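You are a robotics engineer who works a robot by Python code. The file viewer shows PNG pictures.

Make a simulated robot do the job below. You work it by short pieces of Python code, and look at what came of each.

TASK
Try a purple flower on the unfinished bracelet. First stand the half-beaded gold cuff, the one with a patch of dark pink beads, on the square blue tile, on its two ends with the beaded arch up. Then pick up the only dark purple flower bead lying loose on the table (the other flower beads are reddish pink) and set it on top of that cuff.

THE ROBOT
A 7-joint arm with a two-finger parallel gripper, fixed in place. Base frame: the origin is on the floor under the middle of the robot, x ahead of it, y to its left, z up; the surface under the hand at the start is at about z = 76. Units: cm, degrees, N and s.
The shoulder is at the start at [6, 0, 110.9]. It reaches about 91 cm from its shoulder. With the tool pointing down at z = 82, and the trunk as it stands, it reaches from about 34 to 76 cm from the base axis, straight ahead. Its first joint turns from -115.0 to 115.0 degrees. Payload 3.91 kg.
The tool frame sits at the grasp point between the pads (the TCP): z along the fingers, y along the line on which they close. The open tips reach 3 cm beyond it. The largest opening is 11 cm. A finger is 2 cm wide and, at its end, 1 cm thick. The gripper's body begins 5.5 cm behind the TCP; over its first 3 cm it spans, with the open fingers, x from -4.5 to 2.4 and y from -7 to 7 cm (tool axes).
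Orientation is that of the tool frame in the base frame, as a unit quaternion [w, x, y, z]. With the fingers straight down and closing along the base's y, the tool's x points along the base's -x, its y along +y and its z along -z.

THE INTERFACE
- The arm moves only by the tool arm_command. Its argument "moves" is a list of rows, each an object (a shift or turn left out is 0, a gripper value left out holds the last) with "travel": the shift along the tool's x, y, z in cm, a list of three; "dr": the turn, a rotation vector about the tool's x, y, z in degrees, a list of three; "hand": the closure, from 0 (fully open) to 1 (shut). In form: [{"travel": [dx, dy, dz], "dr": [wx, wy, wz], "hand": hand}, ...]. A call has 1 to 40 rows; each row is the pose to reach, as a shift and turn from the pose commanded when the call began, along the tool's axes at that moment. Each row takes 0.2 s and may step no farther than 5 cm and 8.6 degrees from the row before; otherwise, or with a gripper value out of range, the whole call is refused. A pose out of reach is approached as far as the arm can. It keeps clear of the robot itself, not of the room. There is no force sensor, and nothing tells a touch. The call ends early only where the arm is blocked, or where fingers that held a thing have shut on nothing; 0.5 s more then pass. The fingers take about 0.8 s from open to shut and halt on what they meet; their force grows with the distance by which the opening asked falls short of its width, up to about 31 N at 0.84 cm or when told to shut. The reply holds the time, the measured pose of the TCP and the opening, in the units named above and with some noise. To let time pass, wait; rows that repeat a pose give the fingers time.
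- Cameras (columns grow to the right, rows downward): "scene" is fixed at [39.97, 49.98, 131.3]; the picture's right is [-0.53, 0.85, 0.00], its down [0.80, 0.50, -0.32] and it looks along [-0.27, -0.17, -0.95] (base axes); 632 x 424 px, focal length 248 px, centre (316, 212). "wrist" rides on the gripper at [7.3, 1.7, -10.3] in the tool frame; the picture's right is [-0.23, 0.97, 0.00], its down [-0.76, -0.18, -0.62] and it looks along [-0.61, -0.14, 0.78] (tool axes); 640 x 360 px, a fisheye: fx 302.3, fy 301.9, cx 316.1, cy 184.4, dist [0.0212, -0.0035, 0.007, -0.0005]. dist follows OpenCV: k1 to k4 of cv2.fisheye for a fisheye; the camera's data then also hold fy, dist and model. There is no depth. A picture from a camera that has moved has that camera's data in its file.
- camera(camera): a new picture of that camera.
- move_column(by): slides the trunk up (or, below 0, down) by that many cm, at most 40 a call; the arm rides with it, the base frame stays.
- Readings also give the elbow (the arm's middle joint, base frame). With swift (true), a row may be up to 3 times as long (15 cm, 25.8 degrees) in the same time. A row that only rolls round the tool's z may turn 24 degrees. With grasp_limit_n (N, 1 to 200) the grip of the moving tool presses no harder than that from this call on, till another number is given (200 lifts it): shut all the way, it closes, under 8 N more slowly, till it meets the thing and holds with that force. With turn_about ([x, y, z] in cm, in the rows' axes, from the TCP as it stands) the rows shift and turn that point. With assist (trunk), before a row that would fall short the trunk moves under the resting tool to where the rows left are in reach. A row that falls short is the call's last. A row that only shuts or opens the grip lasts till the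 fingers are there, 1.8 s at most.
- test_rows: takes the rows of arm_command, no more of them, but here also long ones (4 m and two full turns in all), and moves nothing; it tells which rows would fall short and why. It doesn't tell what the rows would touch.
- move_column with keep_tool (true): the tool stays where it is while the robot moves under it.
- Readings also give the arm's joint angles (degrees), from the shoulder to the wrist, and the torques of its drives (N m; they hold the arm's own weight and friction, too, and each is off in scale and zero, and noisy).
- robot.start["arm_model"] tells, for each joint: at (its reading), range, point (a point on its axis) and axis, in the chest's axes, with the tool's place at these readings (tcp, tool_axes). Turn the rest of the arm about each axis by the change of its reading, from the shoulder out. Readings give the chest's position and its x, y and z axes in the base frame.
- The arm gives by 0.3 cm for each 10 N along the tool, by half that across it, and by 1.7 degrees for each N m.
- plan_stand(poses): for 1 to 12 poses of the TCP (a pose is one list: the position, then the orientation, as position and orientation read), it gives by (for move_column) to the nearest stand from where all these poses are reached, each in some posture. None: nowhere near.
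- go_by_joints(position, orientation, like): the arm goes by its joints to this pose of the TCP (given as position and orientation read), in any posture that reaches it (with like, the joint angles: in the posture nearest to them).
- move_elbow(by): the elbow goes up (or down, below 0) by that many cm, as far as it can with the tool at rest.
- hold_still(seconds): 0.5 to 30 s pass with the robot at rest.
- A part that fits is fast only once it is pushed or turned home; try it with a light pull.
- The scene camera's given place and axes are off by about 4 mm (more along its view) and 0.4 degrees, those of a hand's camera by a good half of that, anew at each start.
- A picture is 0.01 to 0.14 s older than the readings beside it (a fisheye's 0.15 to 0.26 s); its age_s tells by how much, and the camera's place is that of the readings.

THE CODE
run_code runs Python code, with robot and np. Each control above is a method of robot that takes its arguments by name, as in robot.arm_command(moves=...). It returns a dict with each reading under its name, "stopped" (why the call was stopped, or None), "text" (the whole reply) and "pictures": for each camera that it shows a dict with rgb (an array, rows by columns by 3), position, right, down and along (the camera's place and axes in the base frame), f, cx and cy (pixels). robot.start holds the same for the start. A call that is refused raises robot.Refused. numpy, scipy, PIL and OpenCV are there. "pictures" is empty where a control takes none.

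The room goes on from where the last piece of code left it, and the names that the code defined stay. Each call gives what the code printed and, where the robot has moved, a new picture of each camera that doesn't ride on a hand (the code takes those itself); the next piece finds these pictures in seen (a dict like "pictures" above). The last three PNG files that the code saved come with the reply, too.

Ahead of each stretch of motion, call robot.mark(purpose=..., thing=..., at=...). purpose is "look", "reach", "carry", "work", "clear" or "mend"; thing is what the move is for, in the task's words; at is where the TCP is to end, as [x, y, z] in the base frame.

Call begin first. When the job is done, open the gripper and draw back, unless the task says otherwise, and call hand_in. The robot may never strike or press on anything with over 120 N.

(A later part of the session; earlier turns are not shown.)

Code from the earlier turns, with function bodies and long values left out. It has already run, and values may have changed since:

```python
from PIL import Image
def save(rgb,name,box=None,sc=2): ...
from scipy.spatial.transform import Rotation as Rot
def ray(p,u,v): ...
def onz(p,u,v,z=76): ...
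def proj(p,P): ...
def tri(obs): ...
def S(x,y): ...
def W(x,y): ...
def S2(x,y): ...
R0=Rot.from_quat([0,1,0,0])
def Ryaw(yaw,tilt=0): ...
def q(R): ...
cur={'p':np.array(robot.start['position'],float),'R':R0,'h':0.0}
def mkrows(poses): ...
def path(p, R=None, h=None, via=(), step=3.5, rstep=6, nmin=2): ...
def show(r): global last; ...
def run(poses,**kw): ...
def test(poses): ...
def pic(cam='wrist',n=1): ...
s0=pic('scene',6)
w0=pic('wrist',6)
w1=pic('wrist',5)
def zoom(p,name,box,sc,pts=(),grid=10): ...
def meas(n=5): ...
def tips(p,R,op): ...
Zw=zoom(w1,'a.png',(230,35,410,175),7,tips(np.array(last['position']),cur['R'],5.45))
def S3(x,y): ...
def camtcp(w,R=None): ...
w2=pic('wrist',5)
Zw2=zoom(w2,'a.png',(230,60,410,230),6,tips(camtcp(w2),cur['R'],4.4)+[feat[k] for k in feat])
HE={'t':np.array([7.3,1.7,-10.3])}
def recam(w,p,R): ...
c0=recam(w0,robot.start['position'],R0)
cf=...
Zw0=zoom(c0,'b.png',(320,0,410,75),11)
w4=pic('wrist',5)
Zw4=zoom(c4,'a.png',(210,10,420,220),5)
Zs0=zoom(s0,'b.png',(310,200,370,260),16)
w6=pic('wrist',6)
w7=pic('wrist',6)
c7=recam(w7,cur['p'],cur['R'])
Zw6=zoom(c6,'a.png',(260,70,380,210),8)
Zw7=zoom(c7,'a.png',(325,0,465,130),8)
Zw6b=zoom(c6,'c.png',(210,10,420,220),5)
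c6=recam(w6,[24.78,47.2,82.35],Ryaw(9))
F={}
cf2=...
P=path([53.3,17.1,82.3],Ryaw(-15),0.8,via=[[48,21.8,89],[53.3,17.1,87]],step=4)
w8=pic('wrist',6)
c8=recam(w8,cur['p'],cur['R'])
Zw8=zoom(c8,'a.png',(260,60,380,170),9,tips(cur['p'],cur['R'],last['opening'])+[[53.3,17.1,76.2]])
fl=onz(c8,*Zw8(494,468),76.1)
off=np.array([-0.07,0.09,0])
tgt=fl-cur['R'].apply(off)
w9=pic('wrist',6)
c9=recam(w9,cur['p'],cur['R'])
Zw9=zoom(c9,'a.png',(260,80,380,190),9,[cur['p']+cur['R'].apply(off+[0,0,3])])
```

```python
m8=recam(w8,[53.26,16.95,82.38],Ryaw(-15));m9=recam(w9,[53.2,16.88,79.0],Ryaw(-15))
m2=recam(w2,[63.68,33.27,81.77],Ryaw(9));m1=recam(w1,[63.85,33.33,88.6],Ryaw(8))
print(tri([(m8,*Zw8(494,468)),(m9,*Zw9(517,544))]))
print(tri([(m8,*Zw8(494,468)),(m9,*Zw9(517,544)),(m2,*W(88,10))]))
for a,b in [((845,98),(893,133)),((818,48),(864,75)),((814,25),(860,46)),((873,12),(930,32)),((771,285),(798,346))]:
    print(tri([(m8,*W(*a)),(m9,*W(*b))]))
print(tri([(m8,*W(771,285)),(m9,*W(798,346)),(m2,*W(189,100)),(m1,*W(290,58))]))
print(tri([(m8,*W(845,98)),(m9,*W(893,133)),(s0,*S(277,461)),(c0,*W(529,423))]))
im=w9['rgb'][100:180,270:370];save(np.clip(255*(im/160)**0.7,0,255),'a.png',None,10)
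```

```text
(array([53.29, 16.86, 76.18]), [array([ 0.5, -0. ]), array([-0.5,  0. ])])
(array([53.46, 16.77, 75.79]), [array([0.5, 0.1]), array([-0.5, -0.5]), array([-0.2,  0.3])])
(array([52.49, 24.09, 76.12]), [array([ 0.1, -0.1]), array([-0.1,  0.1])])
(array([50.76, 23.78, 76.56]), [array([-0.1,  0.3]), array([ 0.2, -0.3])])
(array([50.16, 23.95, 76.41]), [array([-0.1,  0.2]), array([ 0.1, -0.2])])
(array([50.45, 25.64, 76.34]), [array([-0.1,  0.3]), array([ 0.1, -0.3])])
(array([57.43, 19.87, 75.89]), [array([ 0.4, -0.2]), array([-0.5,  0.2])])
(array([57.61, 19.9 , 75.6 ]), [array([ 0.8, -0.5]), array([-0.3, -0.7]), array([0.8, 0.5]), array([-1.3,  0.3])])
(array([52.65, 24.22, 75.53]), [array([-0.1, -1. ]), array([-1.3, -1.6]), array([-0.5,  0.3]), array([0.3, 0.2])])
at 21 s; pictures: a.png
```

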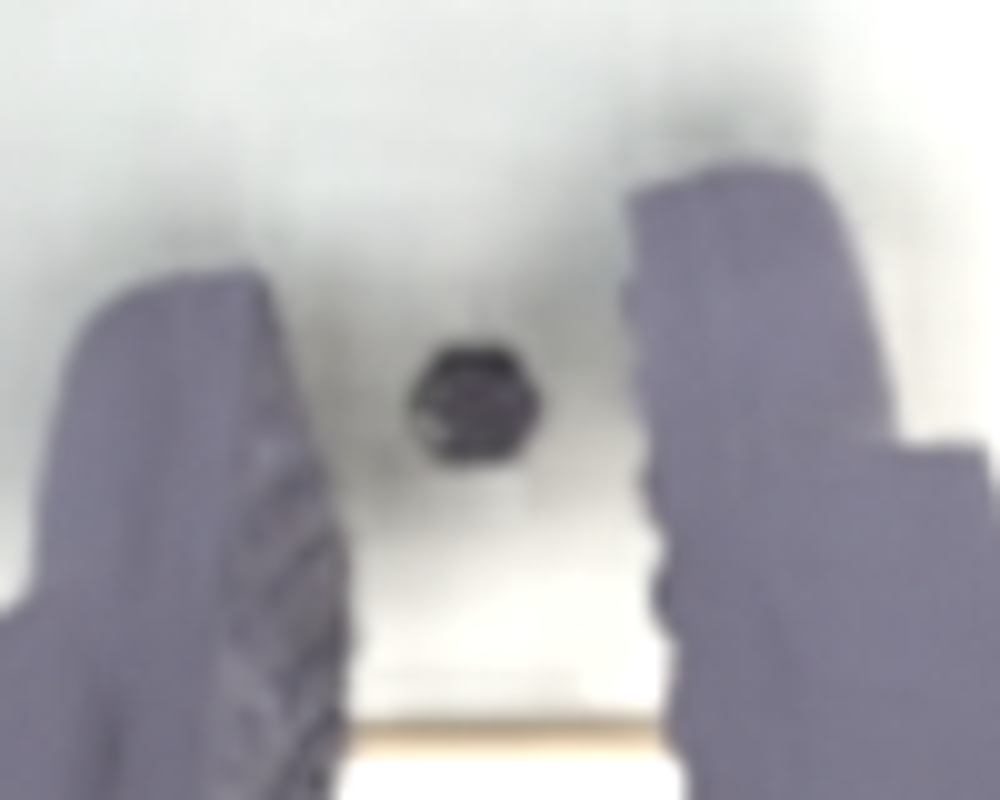

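```python
from scipy.optimize import least_squares
views={'0':(w0,[24.33,40.70,105.99],R0),'1':(w1,[63.85,33.33,88.6],Ryaw(8)),'2':(w2,[63.68,33.27,81.77],Ryaw(9)),
'4':(w4,[25.06,47.03,84.58],Ryaw(9)),'6':(w6,[24.81,47.11,82.42],Ryaw(9)),'7':(w7,[26.64,40.91,88.02],Ryaw(9)),
'8':(w8,[53.26,16.92,82.38],Ryaw(-15)),'9':(w9,[53.2,16.9,79.0],Ryaw(-15))}
O={}
def add(n,**k):
    O.setdefault(n,[]).extend([(a.lstrip('v'),b) for a,b in k.items()])
add('fl',s=S(136,386),v0=W(461,441),v2=W(88,10),v8=Zw8(494,468),v9=Zw9(517,544))
add('tp2',s=S3(773,353),v0=W(496,462),v1=W(290,58),v2=W(189,100),v8=W(771,285),v9=W(798,346))
add('tp1',s=S3(727,229),v0=W(446,452),v1=W(171,32),v2=W(55,66))
add('gA',s=S(277,461),v0=W(529,423),v8=W(845,98),v9=W(893,133))
add('gB',s=S(337,439),v8=W(873,12),v9=W(930,32))
add('gs1',v8=W(818,48),v9=W(864,75));add('gs2',v8=W(814,25),v9=W(860,46));add('gs3',s=S(314,392),v8=W(788,5),v9=W(830,21))
add('spot',v1=W(839,86),v2=W(909,143))
add('pink',s=S(514,455),v0=W(602,360));add('pink2',s=S(619,352),v0=W(599,299))
add('ring1',s=S3(292,700),v1=W(307,427));add('ring2',s=S3(241,740),v1=W(313,451));add('ring3',s=S3(272,775),v1=W(340,452))
add('b1',s=Zs0(604,280),v0=Zw0(451,57),v4=Zw4(510,160),v6=Zw6b(499,227),v7=Zw7(593,73))
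add('b2',s=Zs0(341,330),v0=Zw0(245,318),v4=Zw4(303,381),v6=Zw6b(271,469),v7=Zw7(274,361))
add('b3',s=Zs0(718,612),v0=Zw0(815,285),v4=Zw4(820,403),v6=Zw6b(845,495))
add('b4',s=Zs0(284,471),v0=Zw0(310,492),v4=Zw4(349,534),v7=Zw7(312,592))
for n,a,b in cf: add('o'+n,v2=Zw2(*a),v1=Zw(*b))
for n,a,b in cf2: add(n,v6=Zw6(*a),v7=Zw7(*b))
tipobs=[(11.0,-1,W(425,291)),(11.0,1,W(850,207)),(5.45,-1,Zw(217,693)),(5.45,1,Zw(979,539)),(4.25,-1,Zw2(249,430)),(4.25,1,Zw2(770,323)),(2.3,-1,Zw8(273,607)),(2.3,1,Zw8(708,519)),(1.68,-1,Zw9(328,422)),(1.68,1,Zw9(653,353))]
def bundle():
    names=list(O);vk=list(views)
    def cams(x):
        ht=HE['t']+x[:3];hR=HE['R']*Rot.from_rotvec(x[3:6],degrees=True)
        def mk(w,p,R):
            o=dict(w);o['position']=p+R.apply(ht);o['right'],o['down'],o['along']=(R*hR).as_matrix().T;return o
        C={'tool':mk(w0,np.zeros(3),Rot.identity())}
        o=dict(s0);o['position']=s0['position']+x[6:9];d=Rot.from_rotvec(x[9:12],degrees=True)
        for k in ('right','down','along'):o[k]=d.apply(s0[k])
        C['s']=o
        for i,k in enumerate(vk):
            w,p,R=views[k];e=x[14+6*i:20+6*i];C[k]=mk(w,np.array(p)+e[:3],R*Rot.from_rotvec(e[3:]+[-0.05,0.08,-0.08],degrees=True))
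        return C
    n0=14+6*len(vk);x0=np.zeros(n0);C=cams(x0)
    X0=np.array([tri([(C[k],*uv) for k,uv in O[n]])[0] for n in names])
    sig=np.r_[[.2]*3,[.25]*3,.4,.4,.6,[.4]*3,.2,.1,np.tile([.06,.06,.06,.1,.1,.1],len(vk))]
    by={k:[(i,uv) for i,n in enumerate(names) for kk,uv in O[n] if kk==k] for k in vk+['s']}
    def res(x):
        C=cams(x);X=x[n0:].reshape(-1,3);r=[x[:n0]/sig]
        for k,l in by.items():
            if l:r.append((proj(C[k],X[[i for i,_ in l]])-np.array([u for _,u in l])).ravel()/0.4)
        r.append((proj(C['tool'],np.array([[0.9+x[12],sg*(op/2+x[13]),3] for op,sg,uv in tipobs]))-np.array([t[2] for t in tipobs])).ravel()/0.5)
        return np.concatenate(r)
    so=least_squares(res,np.r_[x0,X0.ravel()],loss='soft_l1')
    cov=np.linalg.inv(so.jac.T@so.jac);sd=np.sqrt(np.diag(cov))
    x=so.x;print('cost',so.cost,len(so.fun),'he',x[:6],sd[:6],'scene',x[6:12],'tip',x[12:14])
    V={k:np.array(views[k][1])+x[14+6*i:17+6*i] for i,k in enumerate(vk)}
    for i,k in enumerate(vk):print(k,V[k],x[14+6*i:20+6*i])
    return dict(zip(names,x[n0:].reshape(-1,3))),dict(zip(names,sd[n0:].reshape(-1,3))),cams(x),V
BX,BS,BC,BV=bundle()
for n in BX:
    if not n.startswith('o'):print(n,BX[n],BS[n])
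```

```text
cost 33.94579897421455 316 he [ 0.08 -0.05 -0.05 -0.15 -0.04 -0.14] [0.13 0.04 0.07 0.15 0.14 0.11] scene [-0.    0.01  0.48 -0.01 -0.01 -0.01] tip [-0.07  0.07]
0 [ 24.37  40.7  105.99] [ 0.04 -0.    0.    0.02 -0.06 -0.  ]
1 [63.77 33.3  88.63] [-0.08 -0.03  0.03  0.02  0.05 -0.04]
2 [63.69 33.29 81.74] [ 0.01  0.02 -0.03 -0.03 -0.02  0.06]
4 [25.06 47.02 84.61] [ 0.   -0.01  0.03 -0.   -0.    0.01]
6 [24.79 47.12 82.34] [-0.02  0.01 -0.08 -0.    0.01 -0.  ]
7 [26.63 40.91 88.04] [-0.01  0.    0.02 -0.    0.01 -0.  ]
8 [53.31 16.97 82.38] [ 0.05  0.05 -0.   -0.01 -0.   -0.01]
9 [53.19 16.86 79.01] [-0.01 -0.04  0.01  0.    0.    0.01]
fl [53.45 16.69 75.81] [0.14 0.07 0.13]
tp2 [57.56 19.82 75.7 ] [0.15 0.06 0.12]
tp1 [54.68 14.33 75.88] [0.15 0.14 0.16]
gA [52.61 24.14 75.71] [0.15 0.06 0.14]
gB [50.53 25.79 75.81] [0.14 0.07 0.16]
gs1 [50.89 23.87 75.93] [0.18 0.1  0.4 ]
gs2 [50.27 24.06 75.75] [0.17 0.11 0.41]
gs3 [49.47 23.6  75.81] [0.14 0.06 0.18]
spot [61.34 41.51 75.61] [0.19 0.17 0.41]
pink [46.93 32.77 75.81] [0.17 0.09 0.23]
pink2 [40.91 34.08 75.95] [0.16 0.08 0.23]
ring1 [76.93 13.16 76.3 ] [0.5  0.47 0.57]
ring2 [78.93 12.59 76.27] [0.52 0.45 0.54]
ring3 [79.02 14.56 76.32] [0.53 0.43 0.56]
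b1 [21.25 46.93 76.59] [0.13 0.05 0.2 ]
b2 [23.92 44.06 76.52] [0.13 0.05 0.18]
b3 [24.65 50.71 76.54] [0.14 0.06 0.21]
b4 [26.15 44.39 76.54] [0.14 0.05 0.18]
L1 [24.84 46.41 81.38] [0.14 0.04 0.16]
R1 [24.66 47.48 81.36] [0.14 0.05 0.16]
L2 [25.66 46.58 81.46] [0.14 0.04 0.16]
R2 [25.45 47.65 81.47] [0.14 0.05 0.16]
L3 [26.45 46.64 81.32] [0.15 0.04 0.16]
R3 [26.22 47.8  81.3 ] [0.15 0.05 0.16]
g1 [25.1  47.01 81.53] [0.14 0.04 0.16]
g2 [26.11 47.17 81.53] [0.16 0.05 0.17]
s1 [24.43 46.99 81.17] [0.15 0.04 0.17]
s2 [23.98 46.94 81.11] [0.14 0.04 0.16]
s3 [23.6 46.9 80.9] [0.14 0.04 0.16]
s4 [23.19 46.88 80.65] [0.14 0.04 0.16]
s5 [22.83 46.85 80.35] [0.14 0.04 0.17]
s6 [22.61 46.81 80.01] [0.14 0.04 0.18]
s7 [22.39 46.77 79.55] [0.14 0.04 0.18]
at 21 s; pictures: none, as the robot has not moved
```

```python
p=cur['p']+np.array([0.06,-0.08,-0.18])
run([(p,cur['R'],0.85),(p,cur['R'],0.88),(p,cur['R'],1.0)],grasp_limit_n=5)
w10=pic('wrist',6);c10=recam(w10,cur['p'],cur['R']);print(camtcp(w10))
def bright(p,g=0.7,m=180):
    o=dict(p);o['rgb']=np.clip(255*(p['rgb']/m)**g,0,255);return o
Zw10=zoom(bright(c10),'a.png',(260,80,380,190),9,[cur['p']+cur['R'].apply(off+[0,0,3])])
save(w10['rgb'],'b.png')
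```

```text
t 22.2 pos [53.4, 16.72, 78.87] cmd [53.29 16.84 78.94] rot err [ 0.    0.   -0.18] open 0.66 stopped None 
 j [-21.0, 59.8, -2.2, 99.1, 5.6, 21.2, 29.4] tq [-1.64, -27.55, -0.93, -3.77, -0.04, 0.14, 0.14] chest [-0.01, 0.08, 110.92]
[53.35 16.7  78.96]
at 22 s; pictures: scene, a.png, b.png
```

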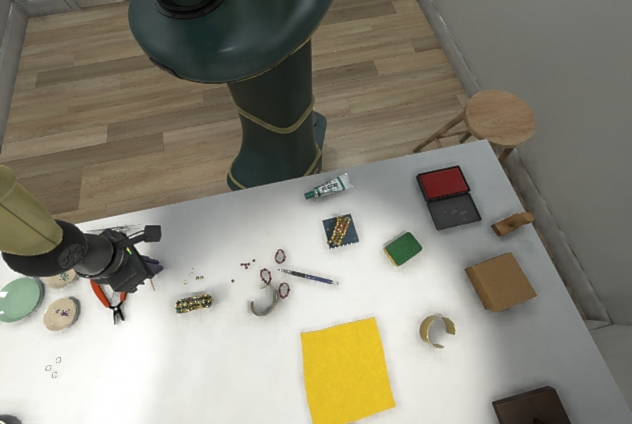

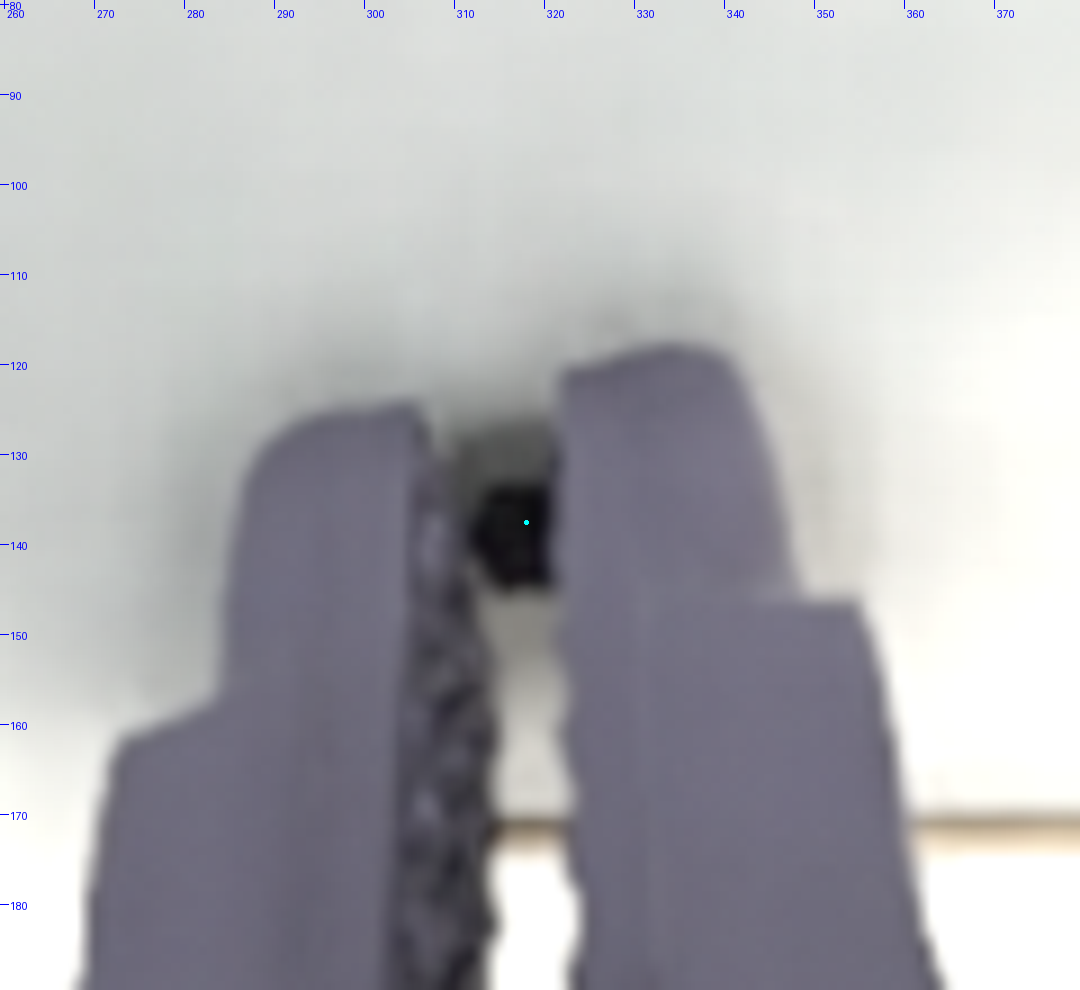

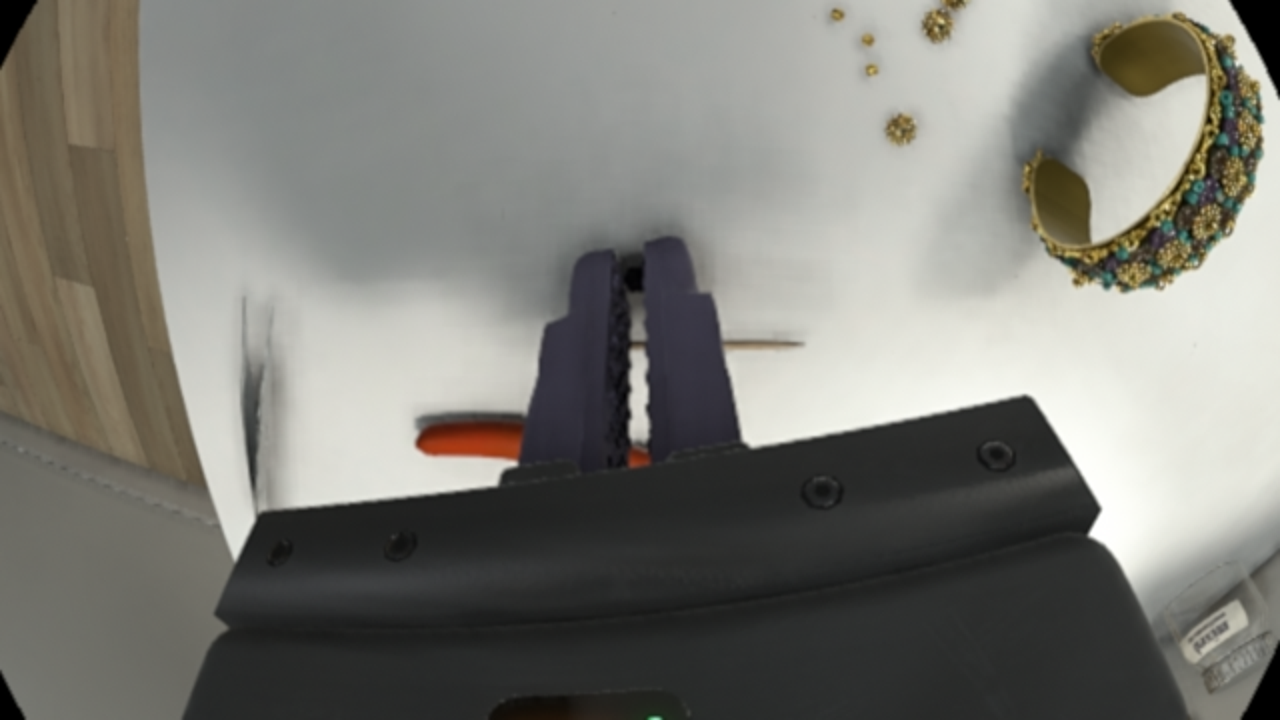

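```python
p=cur['p']
P=path([25.45,47.15,87.7],Ryaw(9),None,via=[[p[0],p[1],88],[50,20,92],[29,43.5,92]],step=3.5)
print(len(P));test(P)
robot.mark(purpose='carry',thing='dark purple flower bead',at=[25.5,47.15,84.8])
run(P)
w11=pic('wrist',6);c11=recam(w11,cur['p'],cur['R']);print(camtcp(w11))
Zw11=zoom(c11,'a.png',(260,50,380,170),9,[F[k] for k in ('L1','R1','L2','R2','g1','g2','s1','s2','s3','s4')])
Zw11b=zoom(c11,'b.png',(210,0,420,210),5)
```

```text
18
every row is in reach
t 26.3 pos [25.72, 47.19, 87.73] cmd [25.45 47.15 87.7 ] rot err [0.22 0.13 0.4 ] open 0.66 stopped None 
 j [-69.5, 49.7, -3.2, 99.8, 4.8, 30.8, 54.6] tq [-1.78, -27.21, -0.4, -4.58, -0.05, 0.09, 0.14] chest [-0.01, 0.08, 110.92]
[25.68 47.18 87.75]
at 26 s; pictures: scene, a.png, b.png
```

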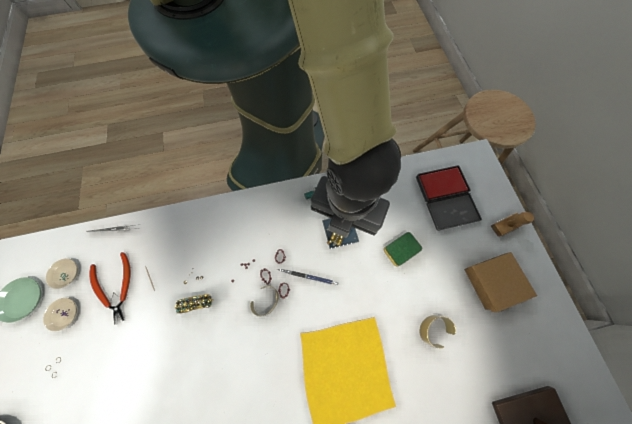

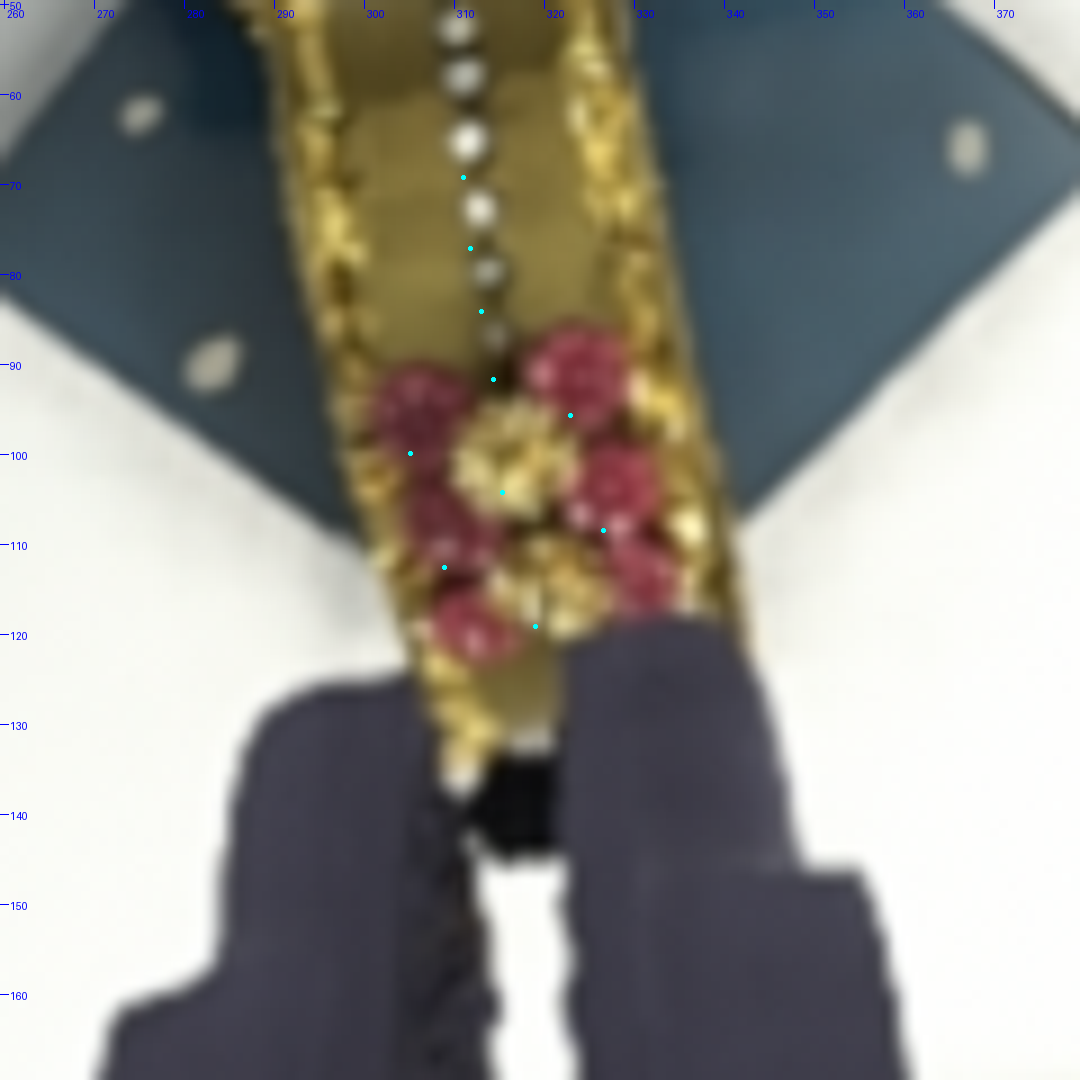

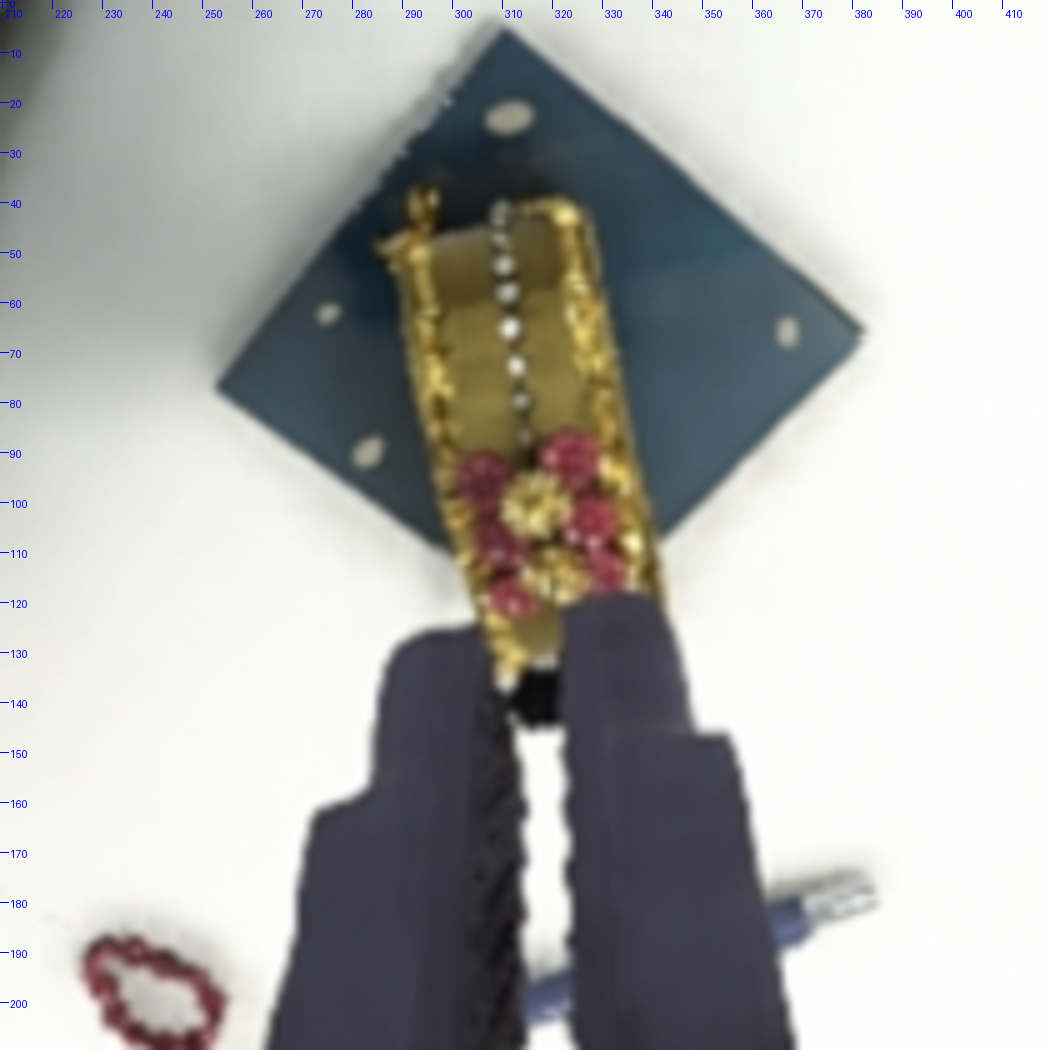

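```python
views['11']=(w11,[25.68,47.17,87.74],Ryaw(9)*Rot.from_rotvec([0.22,0.05,0.4],degrees=True))
for n,a in [('L1',(420,411)),('R1',(579,373)),('L2',(453,530)),('R2',(614,488)),('L3',(477,625)),('R3',(641,577)),('g1',(515,458)),('g2',(551,588)),('s1',(495,335)),('s2',(488,271)),('s3',(479,209)),('s4',(468,141)),('s5',(463,75)),('s6',(457,27)),('b2',(141,114)),('b3',(967,148)),('b4',(213,364))]:
    add(n,v11=Zw11(*a))
add('b1',v11=Zw11b(510,117))
BX,BS,BC,BV=bundle()
for n in BX:
    if n[0] in 'LRgbfs':print(n,BX[n],BS[n])
d=ray(BC['tool'],*Zw11(527,810));o=BC['tool']['position'];ft=o+d*(2.93-o[2])/d[2];print('flower in tool',ft)
seat=np.mean([BX[k] for k in ('L2','R2','g1','g2')],0);print('seat',seat)
```

```text
cost 41.01642046213468 358 he [ 0.09 -0.05 -0.05 -0.16 -0.05 -0.15] [0.13 0.04 0.07 0.15 0.14 0.11] scene [-0.    0.03  0.48 -0.01 -0.02 -0.04] tip [-0.06  0.07]
0 [ 24.36  40.7  105.99] [ 0.03  0.    0.    0.01 -0.05 -0.  ]
1 [63.77 33.31 88.63] [-0.08 -0.02  0.03  0.02  0.04 -0.03]
2 [63.69 33.29 81.74] [ 0.01  0.02 -0.03 -0.03 -0.02  0.06]
4 [25.05 47.04 84.59] [-0.01  0.01  0.01 -0.01  0.    0.01]
6 [24.78 47.13 82.29] [-0.03  0.02 -0.13 -0.01  0.01 -0.02]
7 [26.61 40.92 88.03] [-0.03  0.01  0.01 -0.    0.01 -0.01]
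8 [53.31 16.97 82.38] [ 0.05  0.05 -0.   -0.01 -0.   -0.01]
9 [53.19 16.86 79.01] [-0.01 -0.04  0.01  0.    0.    0.01]
11 [25.75 47.06 87.79] [ 0.07 -0.11  0.05  0.03 -0.02  0.01]
fl [53.45 16.69 75.81] [0.14 0.07 0.13]
gA [52.61 24.15 75.7 ] [0.15 0.06 0.14]
gB [50.53 25.79 75.8 ] [0.14 0.07 0.16]
gs1 [50.89 23.87 75.92] [0.18 0.1  0.4 ]
gs2 [50.27 24.06 75.74] [0.17 0.11 0.41]
gs3 [49.46 23.6  75.8 ] [0.14 0.06 0.18]
spot [61.33 41.5  75.6 ] [0.19 0.17 0.41]
b1 [21.24 46.94 76.53] [0.13 0.05 0.2 ]
b2 [23.91 44.08 76.45] [0.13 0.05 0.18]
b3 [24.65 50.73 76.47] [0.14 0.06 0.21]
b4 [26.14 44.4  76.49] [0.14 0.05 0.18]
L1 [24.82 46.43 81.33] [0.14 0.04 0.16]
R1 [24.63 47.5  81.32] [0.14 0.04 0.16]
L2 [25.65 46.59 81.41] [0.14 0.04 0.16]
R2 [25.43 47.67 81.43] [0.14 0.04 0.16]
L3 [26.45 46.66 81.25] [0.14 0.04 0.16]
R3 [26.19 47.82 81.27] [0.15 0.05 0.16]
g1 [25.12 47.03 81.46] [0.14 0.04 0.16]
g2 [26.11 47.19 81.46] [0.15 0.04 0.17]
s1 [24.39 46.99 81.16] [0.14 0.04 0.17]
s2 [23.96 46.96 81.07] [0.14 0.04 0.16]
s3 [23.59 46.91 80.85] [0.14 0.04 0.16]
s4 [23.18 46.89 80.61] [0.14 0.04 0.17]
s5 [22.81 46.87 80.3 ] [0.13 0.04 0.17]
s6 [22.58 46.83 79.97] [0.13 0.04 0.17]
s7 [22.37 46.78 79.5 ] [0.14 0.05 0.19]
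flower in tool [-0.13 -0.    2.93]
seat [25.58 47.12 81.44]
at 26 s; pictures: none, as the robot has not moved
```

```python
run(path([25.33,47.18,85.1],step=1.0))
w12=pic('wrist',6);c12=recam(w12,cur['p'],cur['R']);print(camtcp(w12))
Zw12=zoom(bright(c12,0.8,230),'a.png',(260,50,380,170),9)
Zw12b=zoom(c12,'b.png',(210,0,420,210),5)
```

```text
t 27.6 pos [25.58, 47.15, 85.07] cmd [25.33 47.18 85.1 ] rot err [0.22 0.13 0.4 ] open 0.66 stopped None 
 j [-69.6, 52.9, -2.9, 99.4, 5.0, 28.1, 54.6] tq [-1.35, -27.98, -0.83, -4.39, -0.07, 0.22, 0.16] chest [-0.01, 0.08, 110.92]
[25.49 47.24 85.06]
at 28 s; pictures: scene, a.png, b.png
```

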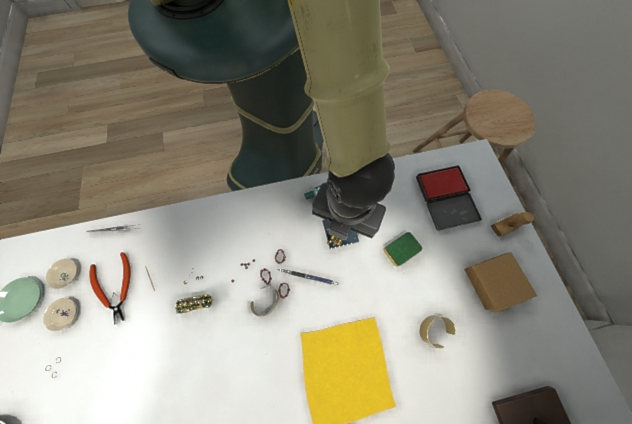

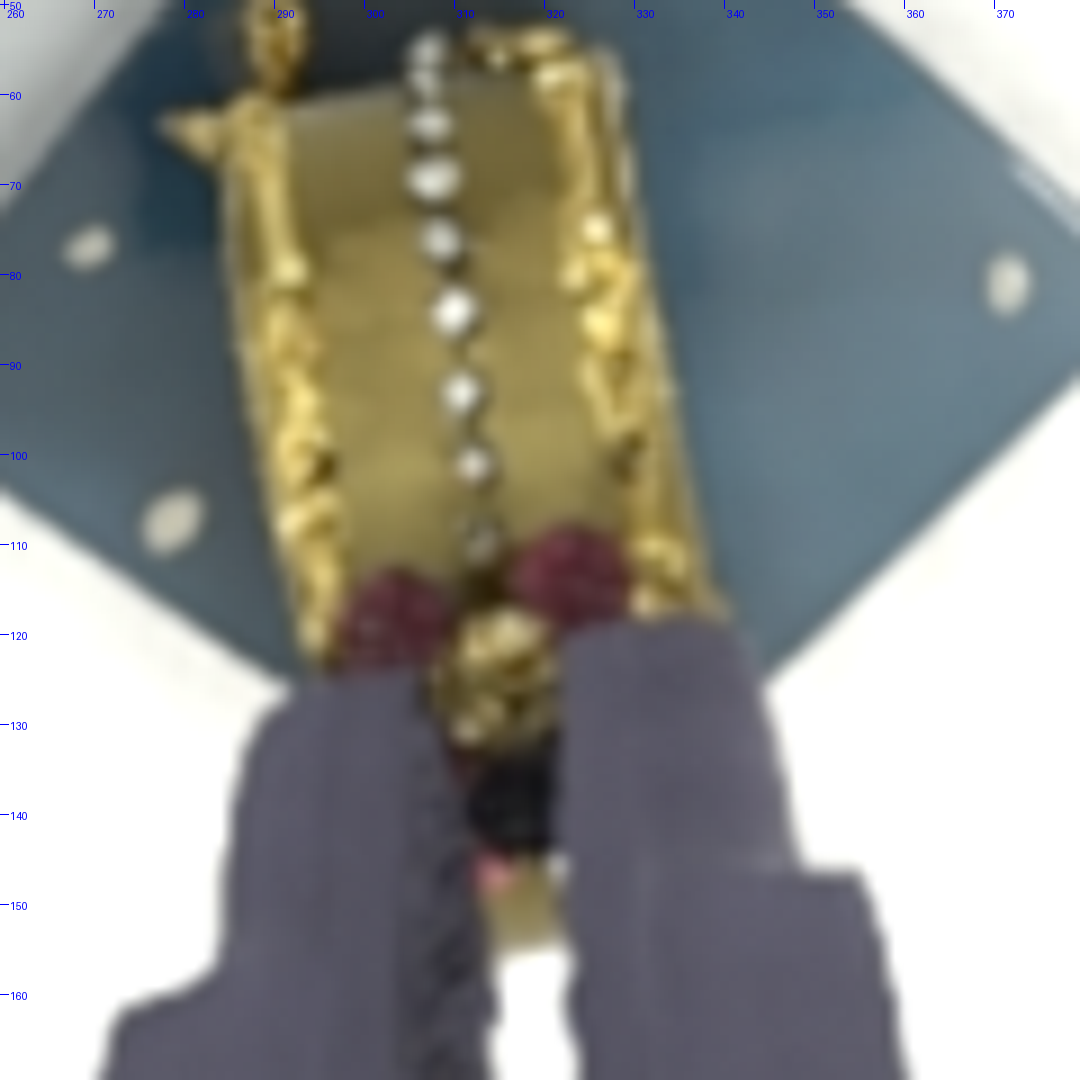

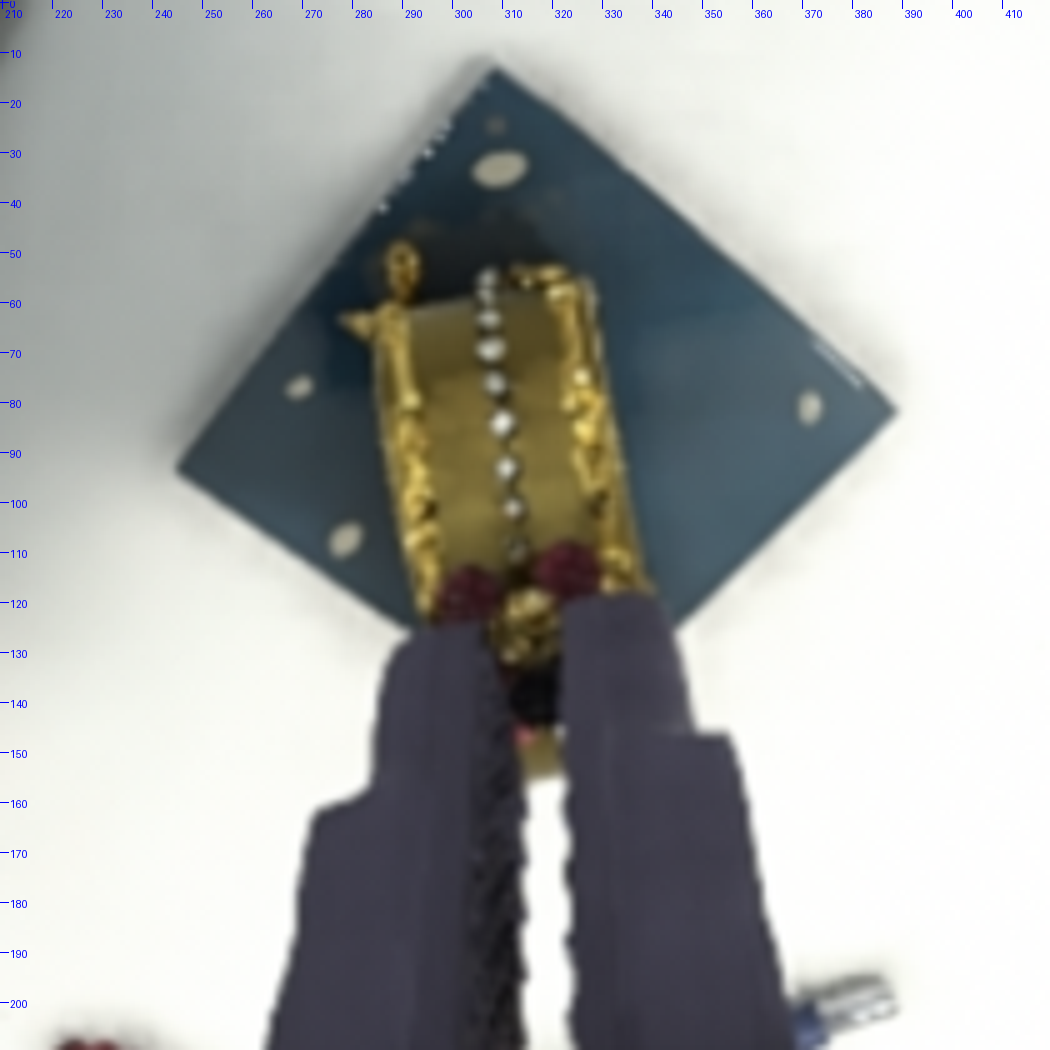

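```python
Rv=Ryaw(9)*Rot.from_rotvec([0.22,0.05,0.4],degrees=True)
views['12']=(w12,[25.54,47.17,85.07],Rv)
for n,a in [('R1',(573,581)),('s1',(482,541)),('s2',(473,464)),('s3',(461,393)),('s4',(452,312)),('s5',(441,240)),('s6',(434,180)),('s7',(430,123)),('b2',(89,248)),('b3',(1008,285)),('b4',(172,522))]:
    add(n,v12=Zw12(*a))
add('b1',v12=Zw12b(500,169))
BX,BS,BC,BV=bundle()
seat=np.mean([BX[k] for k in ('L2','R2','g1','g2')],0);print('seat',seat,BX['b1'],BX['fl'])
d=ray(BC['tool'],*Zw11(527,810));o=BC['tool']['position'];ft=o+d*(2.97-o[2])/d[2]
print('flower',BV['12']+Rv.apply(ft),'delta',seat-BV['12']-Rv.apply(ft))
print([ (k,BX[k][2].round(2),BX['o'+k][2].round(2)) for k in ('L1','R1','L2','R2','s1','s2','s3','s4')])
```

```text
cost 43.824749687185246 388 he [ 0.09 -0.05 -0.05 -0.16 -0.05 -0.14] [0.13 0.04 0.07 0.15 0.14 0.11] scene [ 0.    0.04  0.46 -0.02 -0.03 -0.06] tip [-0.05  0.07]
0 [ 24.36  40.71 105.99] [ 0.03  0.01  0.    0.   -0.06 -0.  ]
1 [63.77 33.31 88.63] [-0.08 -0.02  0.03  0.02  0.04 -0.03]
2 [63.69 33.29 81.74] [ 0.01  0.02 -0.03 -0.03 -0.02  0.06]
4 [25.06 47.05 84.58] [-0.    0.02  0.   -0.02  0.    0.01]
6 [24.79 47.14 82.28] [-0.02  0.03 -0.14 -0.02  0.01 -0.01]
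7 [26.62 40.92 88.02] [-0.02  0.01 -0.   -0.   -0.   -0.01]
8 [53.31 16.97 82.38] [ 0.05  0.05 -0.   -0.01 -0.   -0.01]
9 [53.19 16.86 79.01] [-0.01 -0.04  0.01  0.   -0.    0.01]
11 [25.76 47.07 87.77] [ 0.08 -0.1   0.03  0.03 -0.02  0.01]
12 [25.5  47.15 85.09] [-0.04 -0.02  0.02  0.02  0.02 -0.  ]
seat [25.59 47.13 81.42] [21.25 46.95 76.5 ] [53.44 16.7  75.82]
flower [25.65 47.15 82.12] delta [-0.06 -0.03 -0.7 ]
[('L1', np.float64(81.31), np.float64(80.57)), ('R1', np.float64(81.3), np.float64(80.36)), ('L2', np.float64(81.39), np.float64(80.67)), ('R2', np.float64(81.41), np.float64(80.78)), ('s1', np.float64(81.15), np.float64(80.45)), ('s2', np.float64(81.04), np.float64(80.26)), ('s3', np.float64(80.83), np.float64(80.01)), ('s4', np.float64(80.58), np.float64(79.8))]
at 28 s; pictures: none, as the robot has not moved
```

```python
run(path(cur['p']+[-0.04,-0.02,-0.37],step=0.3))
w13=pic('wrist',6);c13=recam(w13,cur['p'],cur['R']);print(camtcp(w13))
Zw13=zoom(bright(c13,0.8,230),'a.png',(260,50,380,170),9)
```

```text
t 28.4 pos [25.35, 47.11, 84.87] cmd [25.29 47.16 84.73] rot err [0.22 0.13 0.4 ] open 0.66 stopped None 
 j [-69.6, 53.3, -2.9, 99.4, 5.0, 27.7, 54.7] tq [-2.19, -27.34, -0.71, -3.75, -0.02, 0.25, 0.14] chest [-0.0, 0.09, 110.92]
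[25.47 47.18 84.65]
at 29 s; pictures: scene, a.png
```

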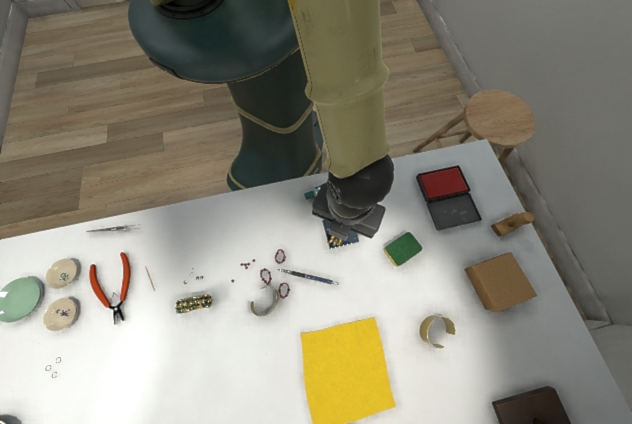

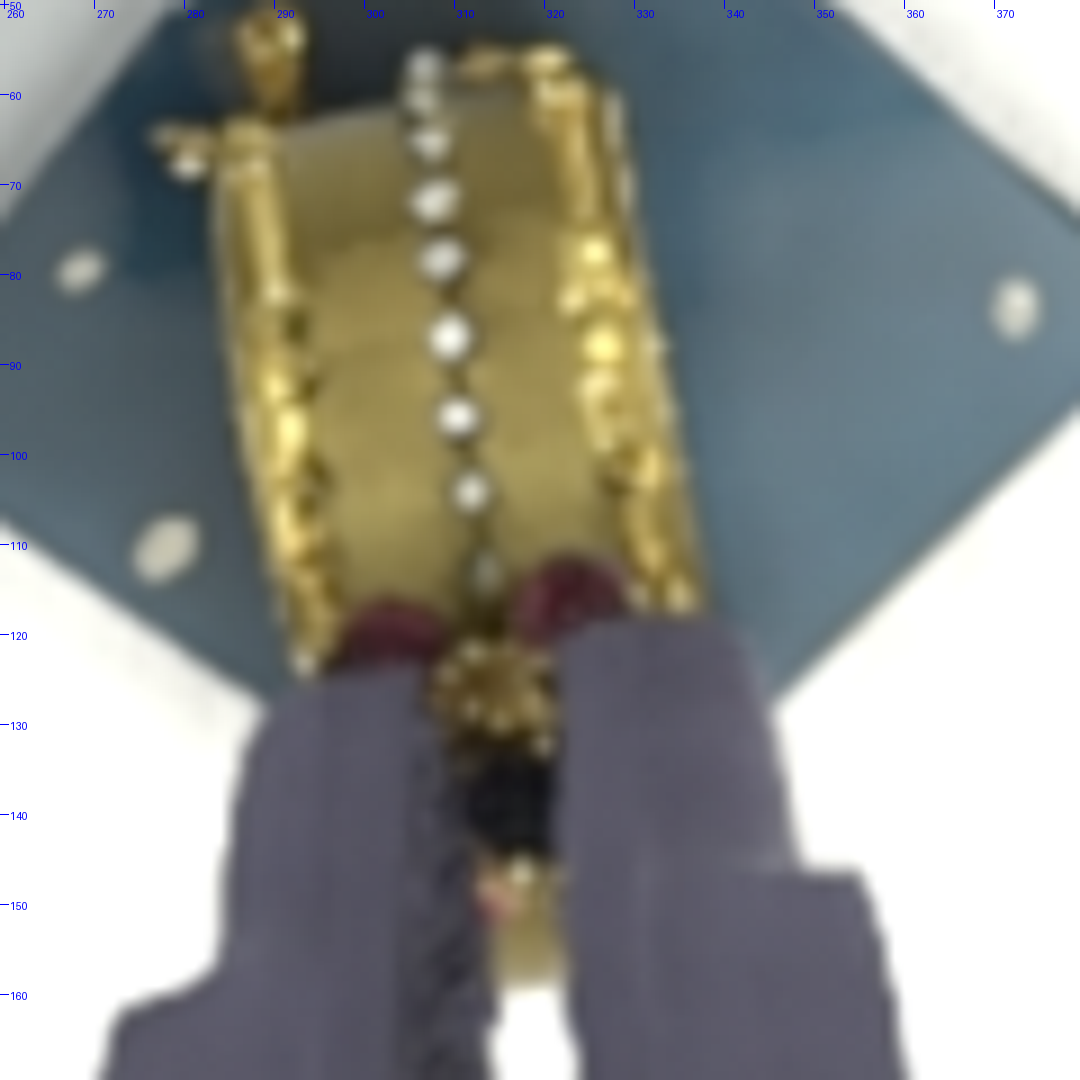

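```python
p=cur['p']+[0,0,-0.09]
run([(p,cur['R'],None)])
robot.mark(purpose='clear',thing='dark purple flower bead',at=[25.3,47.15,88])
run([(p,cur['R'],0.885),(p,cur['R'],0.85)])
w14=pic('wrist',6);c14=recam(w14,cur['p'],cur['R']);print(camtcp(w14))
Zw14=zoom(bright(c14,0.8,230),'a.png',(260,50,380,170),9)
```

```text
t 29.1 pos [25.38, 47.12, 84.86] cmd [25.29 47.16 84.64] rot err [0.11 0.12 0.4 ] open 0.66 stopped None 
 j [-69.6, 53.3, -2.9, 99.3, 5.0, 27.7, 54.6] tq [-2.31, -26.14, -0.32, -3.63, -0.02, 0.29, 0.18] chest [-0.01, 0.06, 110.93]
t 30.1 pos [25.48, 47.14, 84.54] cmd [25.29 47.16 84.64] rot err [ 0.22  0.13 -0.29] open 1.65 stopped None 
 j [-69.6, 53.3, -2.8, 99.5, 4.9, 27.5, 54.3] tq [-2.39, -27.86, -0.84, -3.58, -0.12, 0.2, 0.13] chest [-0.01, 0.09, 110.92]
[25.47 47.03 84.7 ]
at 30 s; pictures: scene, a.png
```

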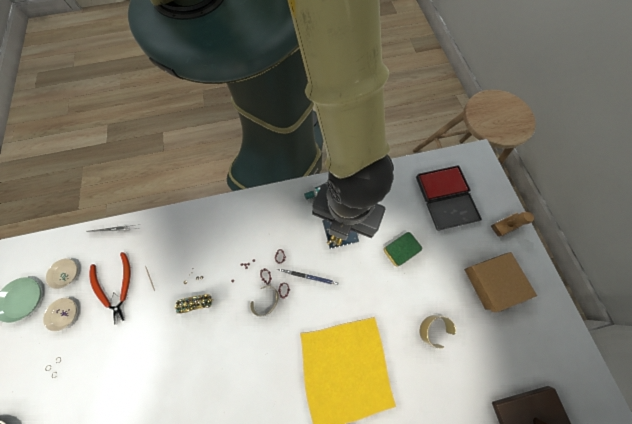

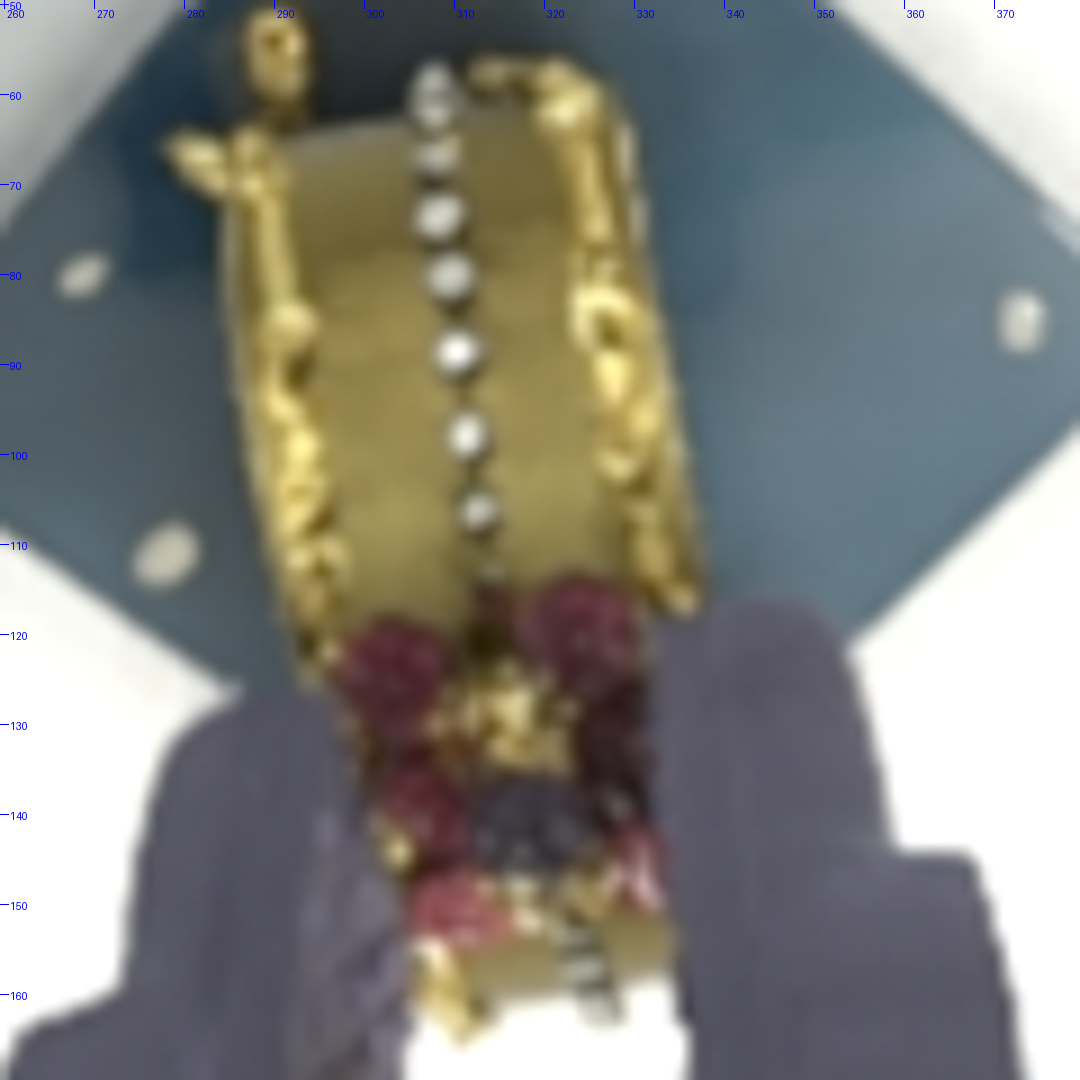

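```python
robot.mark(purpose='clear',thing='dark purple flower bead',at=[23.5,42,97])
p=cur['p']
P=path([23.5,42,97],None,0.0,via=[[p[0],p[1],92]],step=2.5)
hs=np.r_[0.85,0.85,np.linspace(0.85,0,len(P)-1)[1:]]
P=[(a,b,h) for (a,b,_),h in zip(P,hs)]
run(P)
w15=pic('wrist',6);c15=recam(w15,cur['p'],cur['R']);s15=pic('scene',6)
u,v=proj(c15,[25.3,47.1,79])[0].astype(int)
Zw15=zoom(c15,'a.png',(u-55,max(0,v-55),u+55,v+55),9)
zoom(s15,'b.png',(310,200,370,260),16)
Image.fromarray(np.vstack([s0['rgb'],s15['rgb']]).astype(np.uint8)).resize((948,1272)).save('c.png')
```

```text
t 32.1 pos [23.61, 41.92, 97.07] cmd [23.5 42.  97. ] rot err [-0.33 -0.14 -0.18] open 11.0 stopped None 
 j [-70.2, 33.7, -3.9, 112.0, 4.0, 34.2, 54.4] tq [-2.04, -22.15, -0.54, -5.31, -0.06, 0.26, 0.12] chest [-0.01, 0.08, 110.92]
at 32 s; pictures: scene, a.png, b.png, c.png
```

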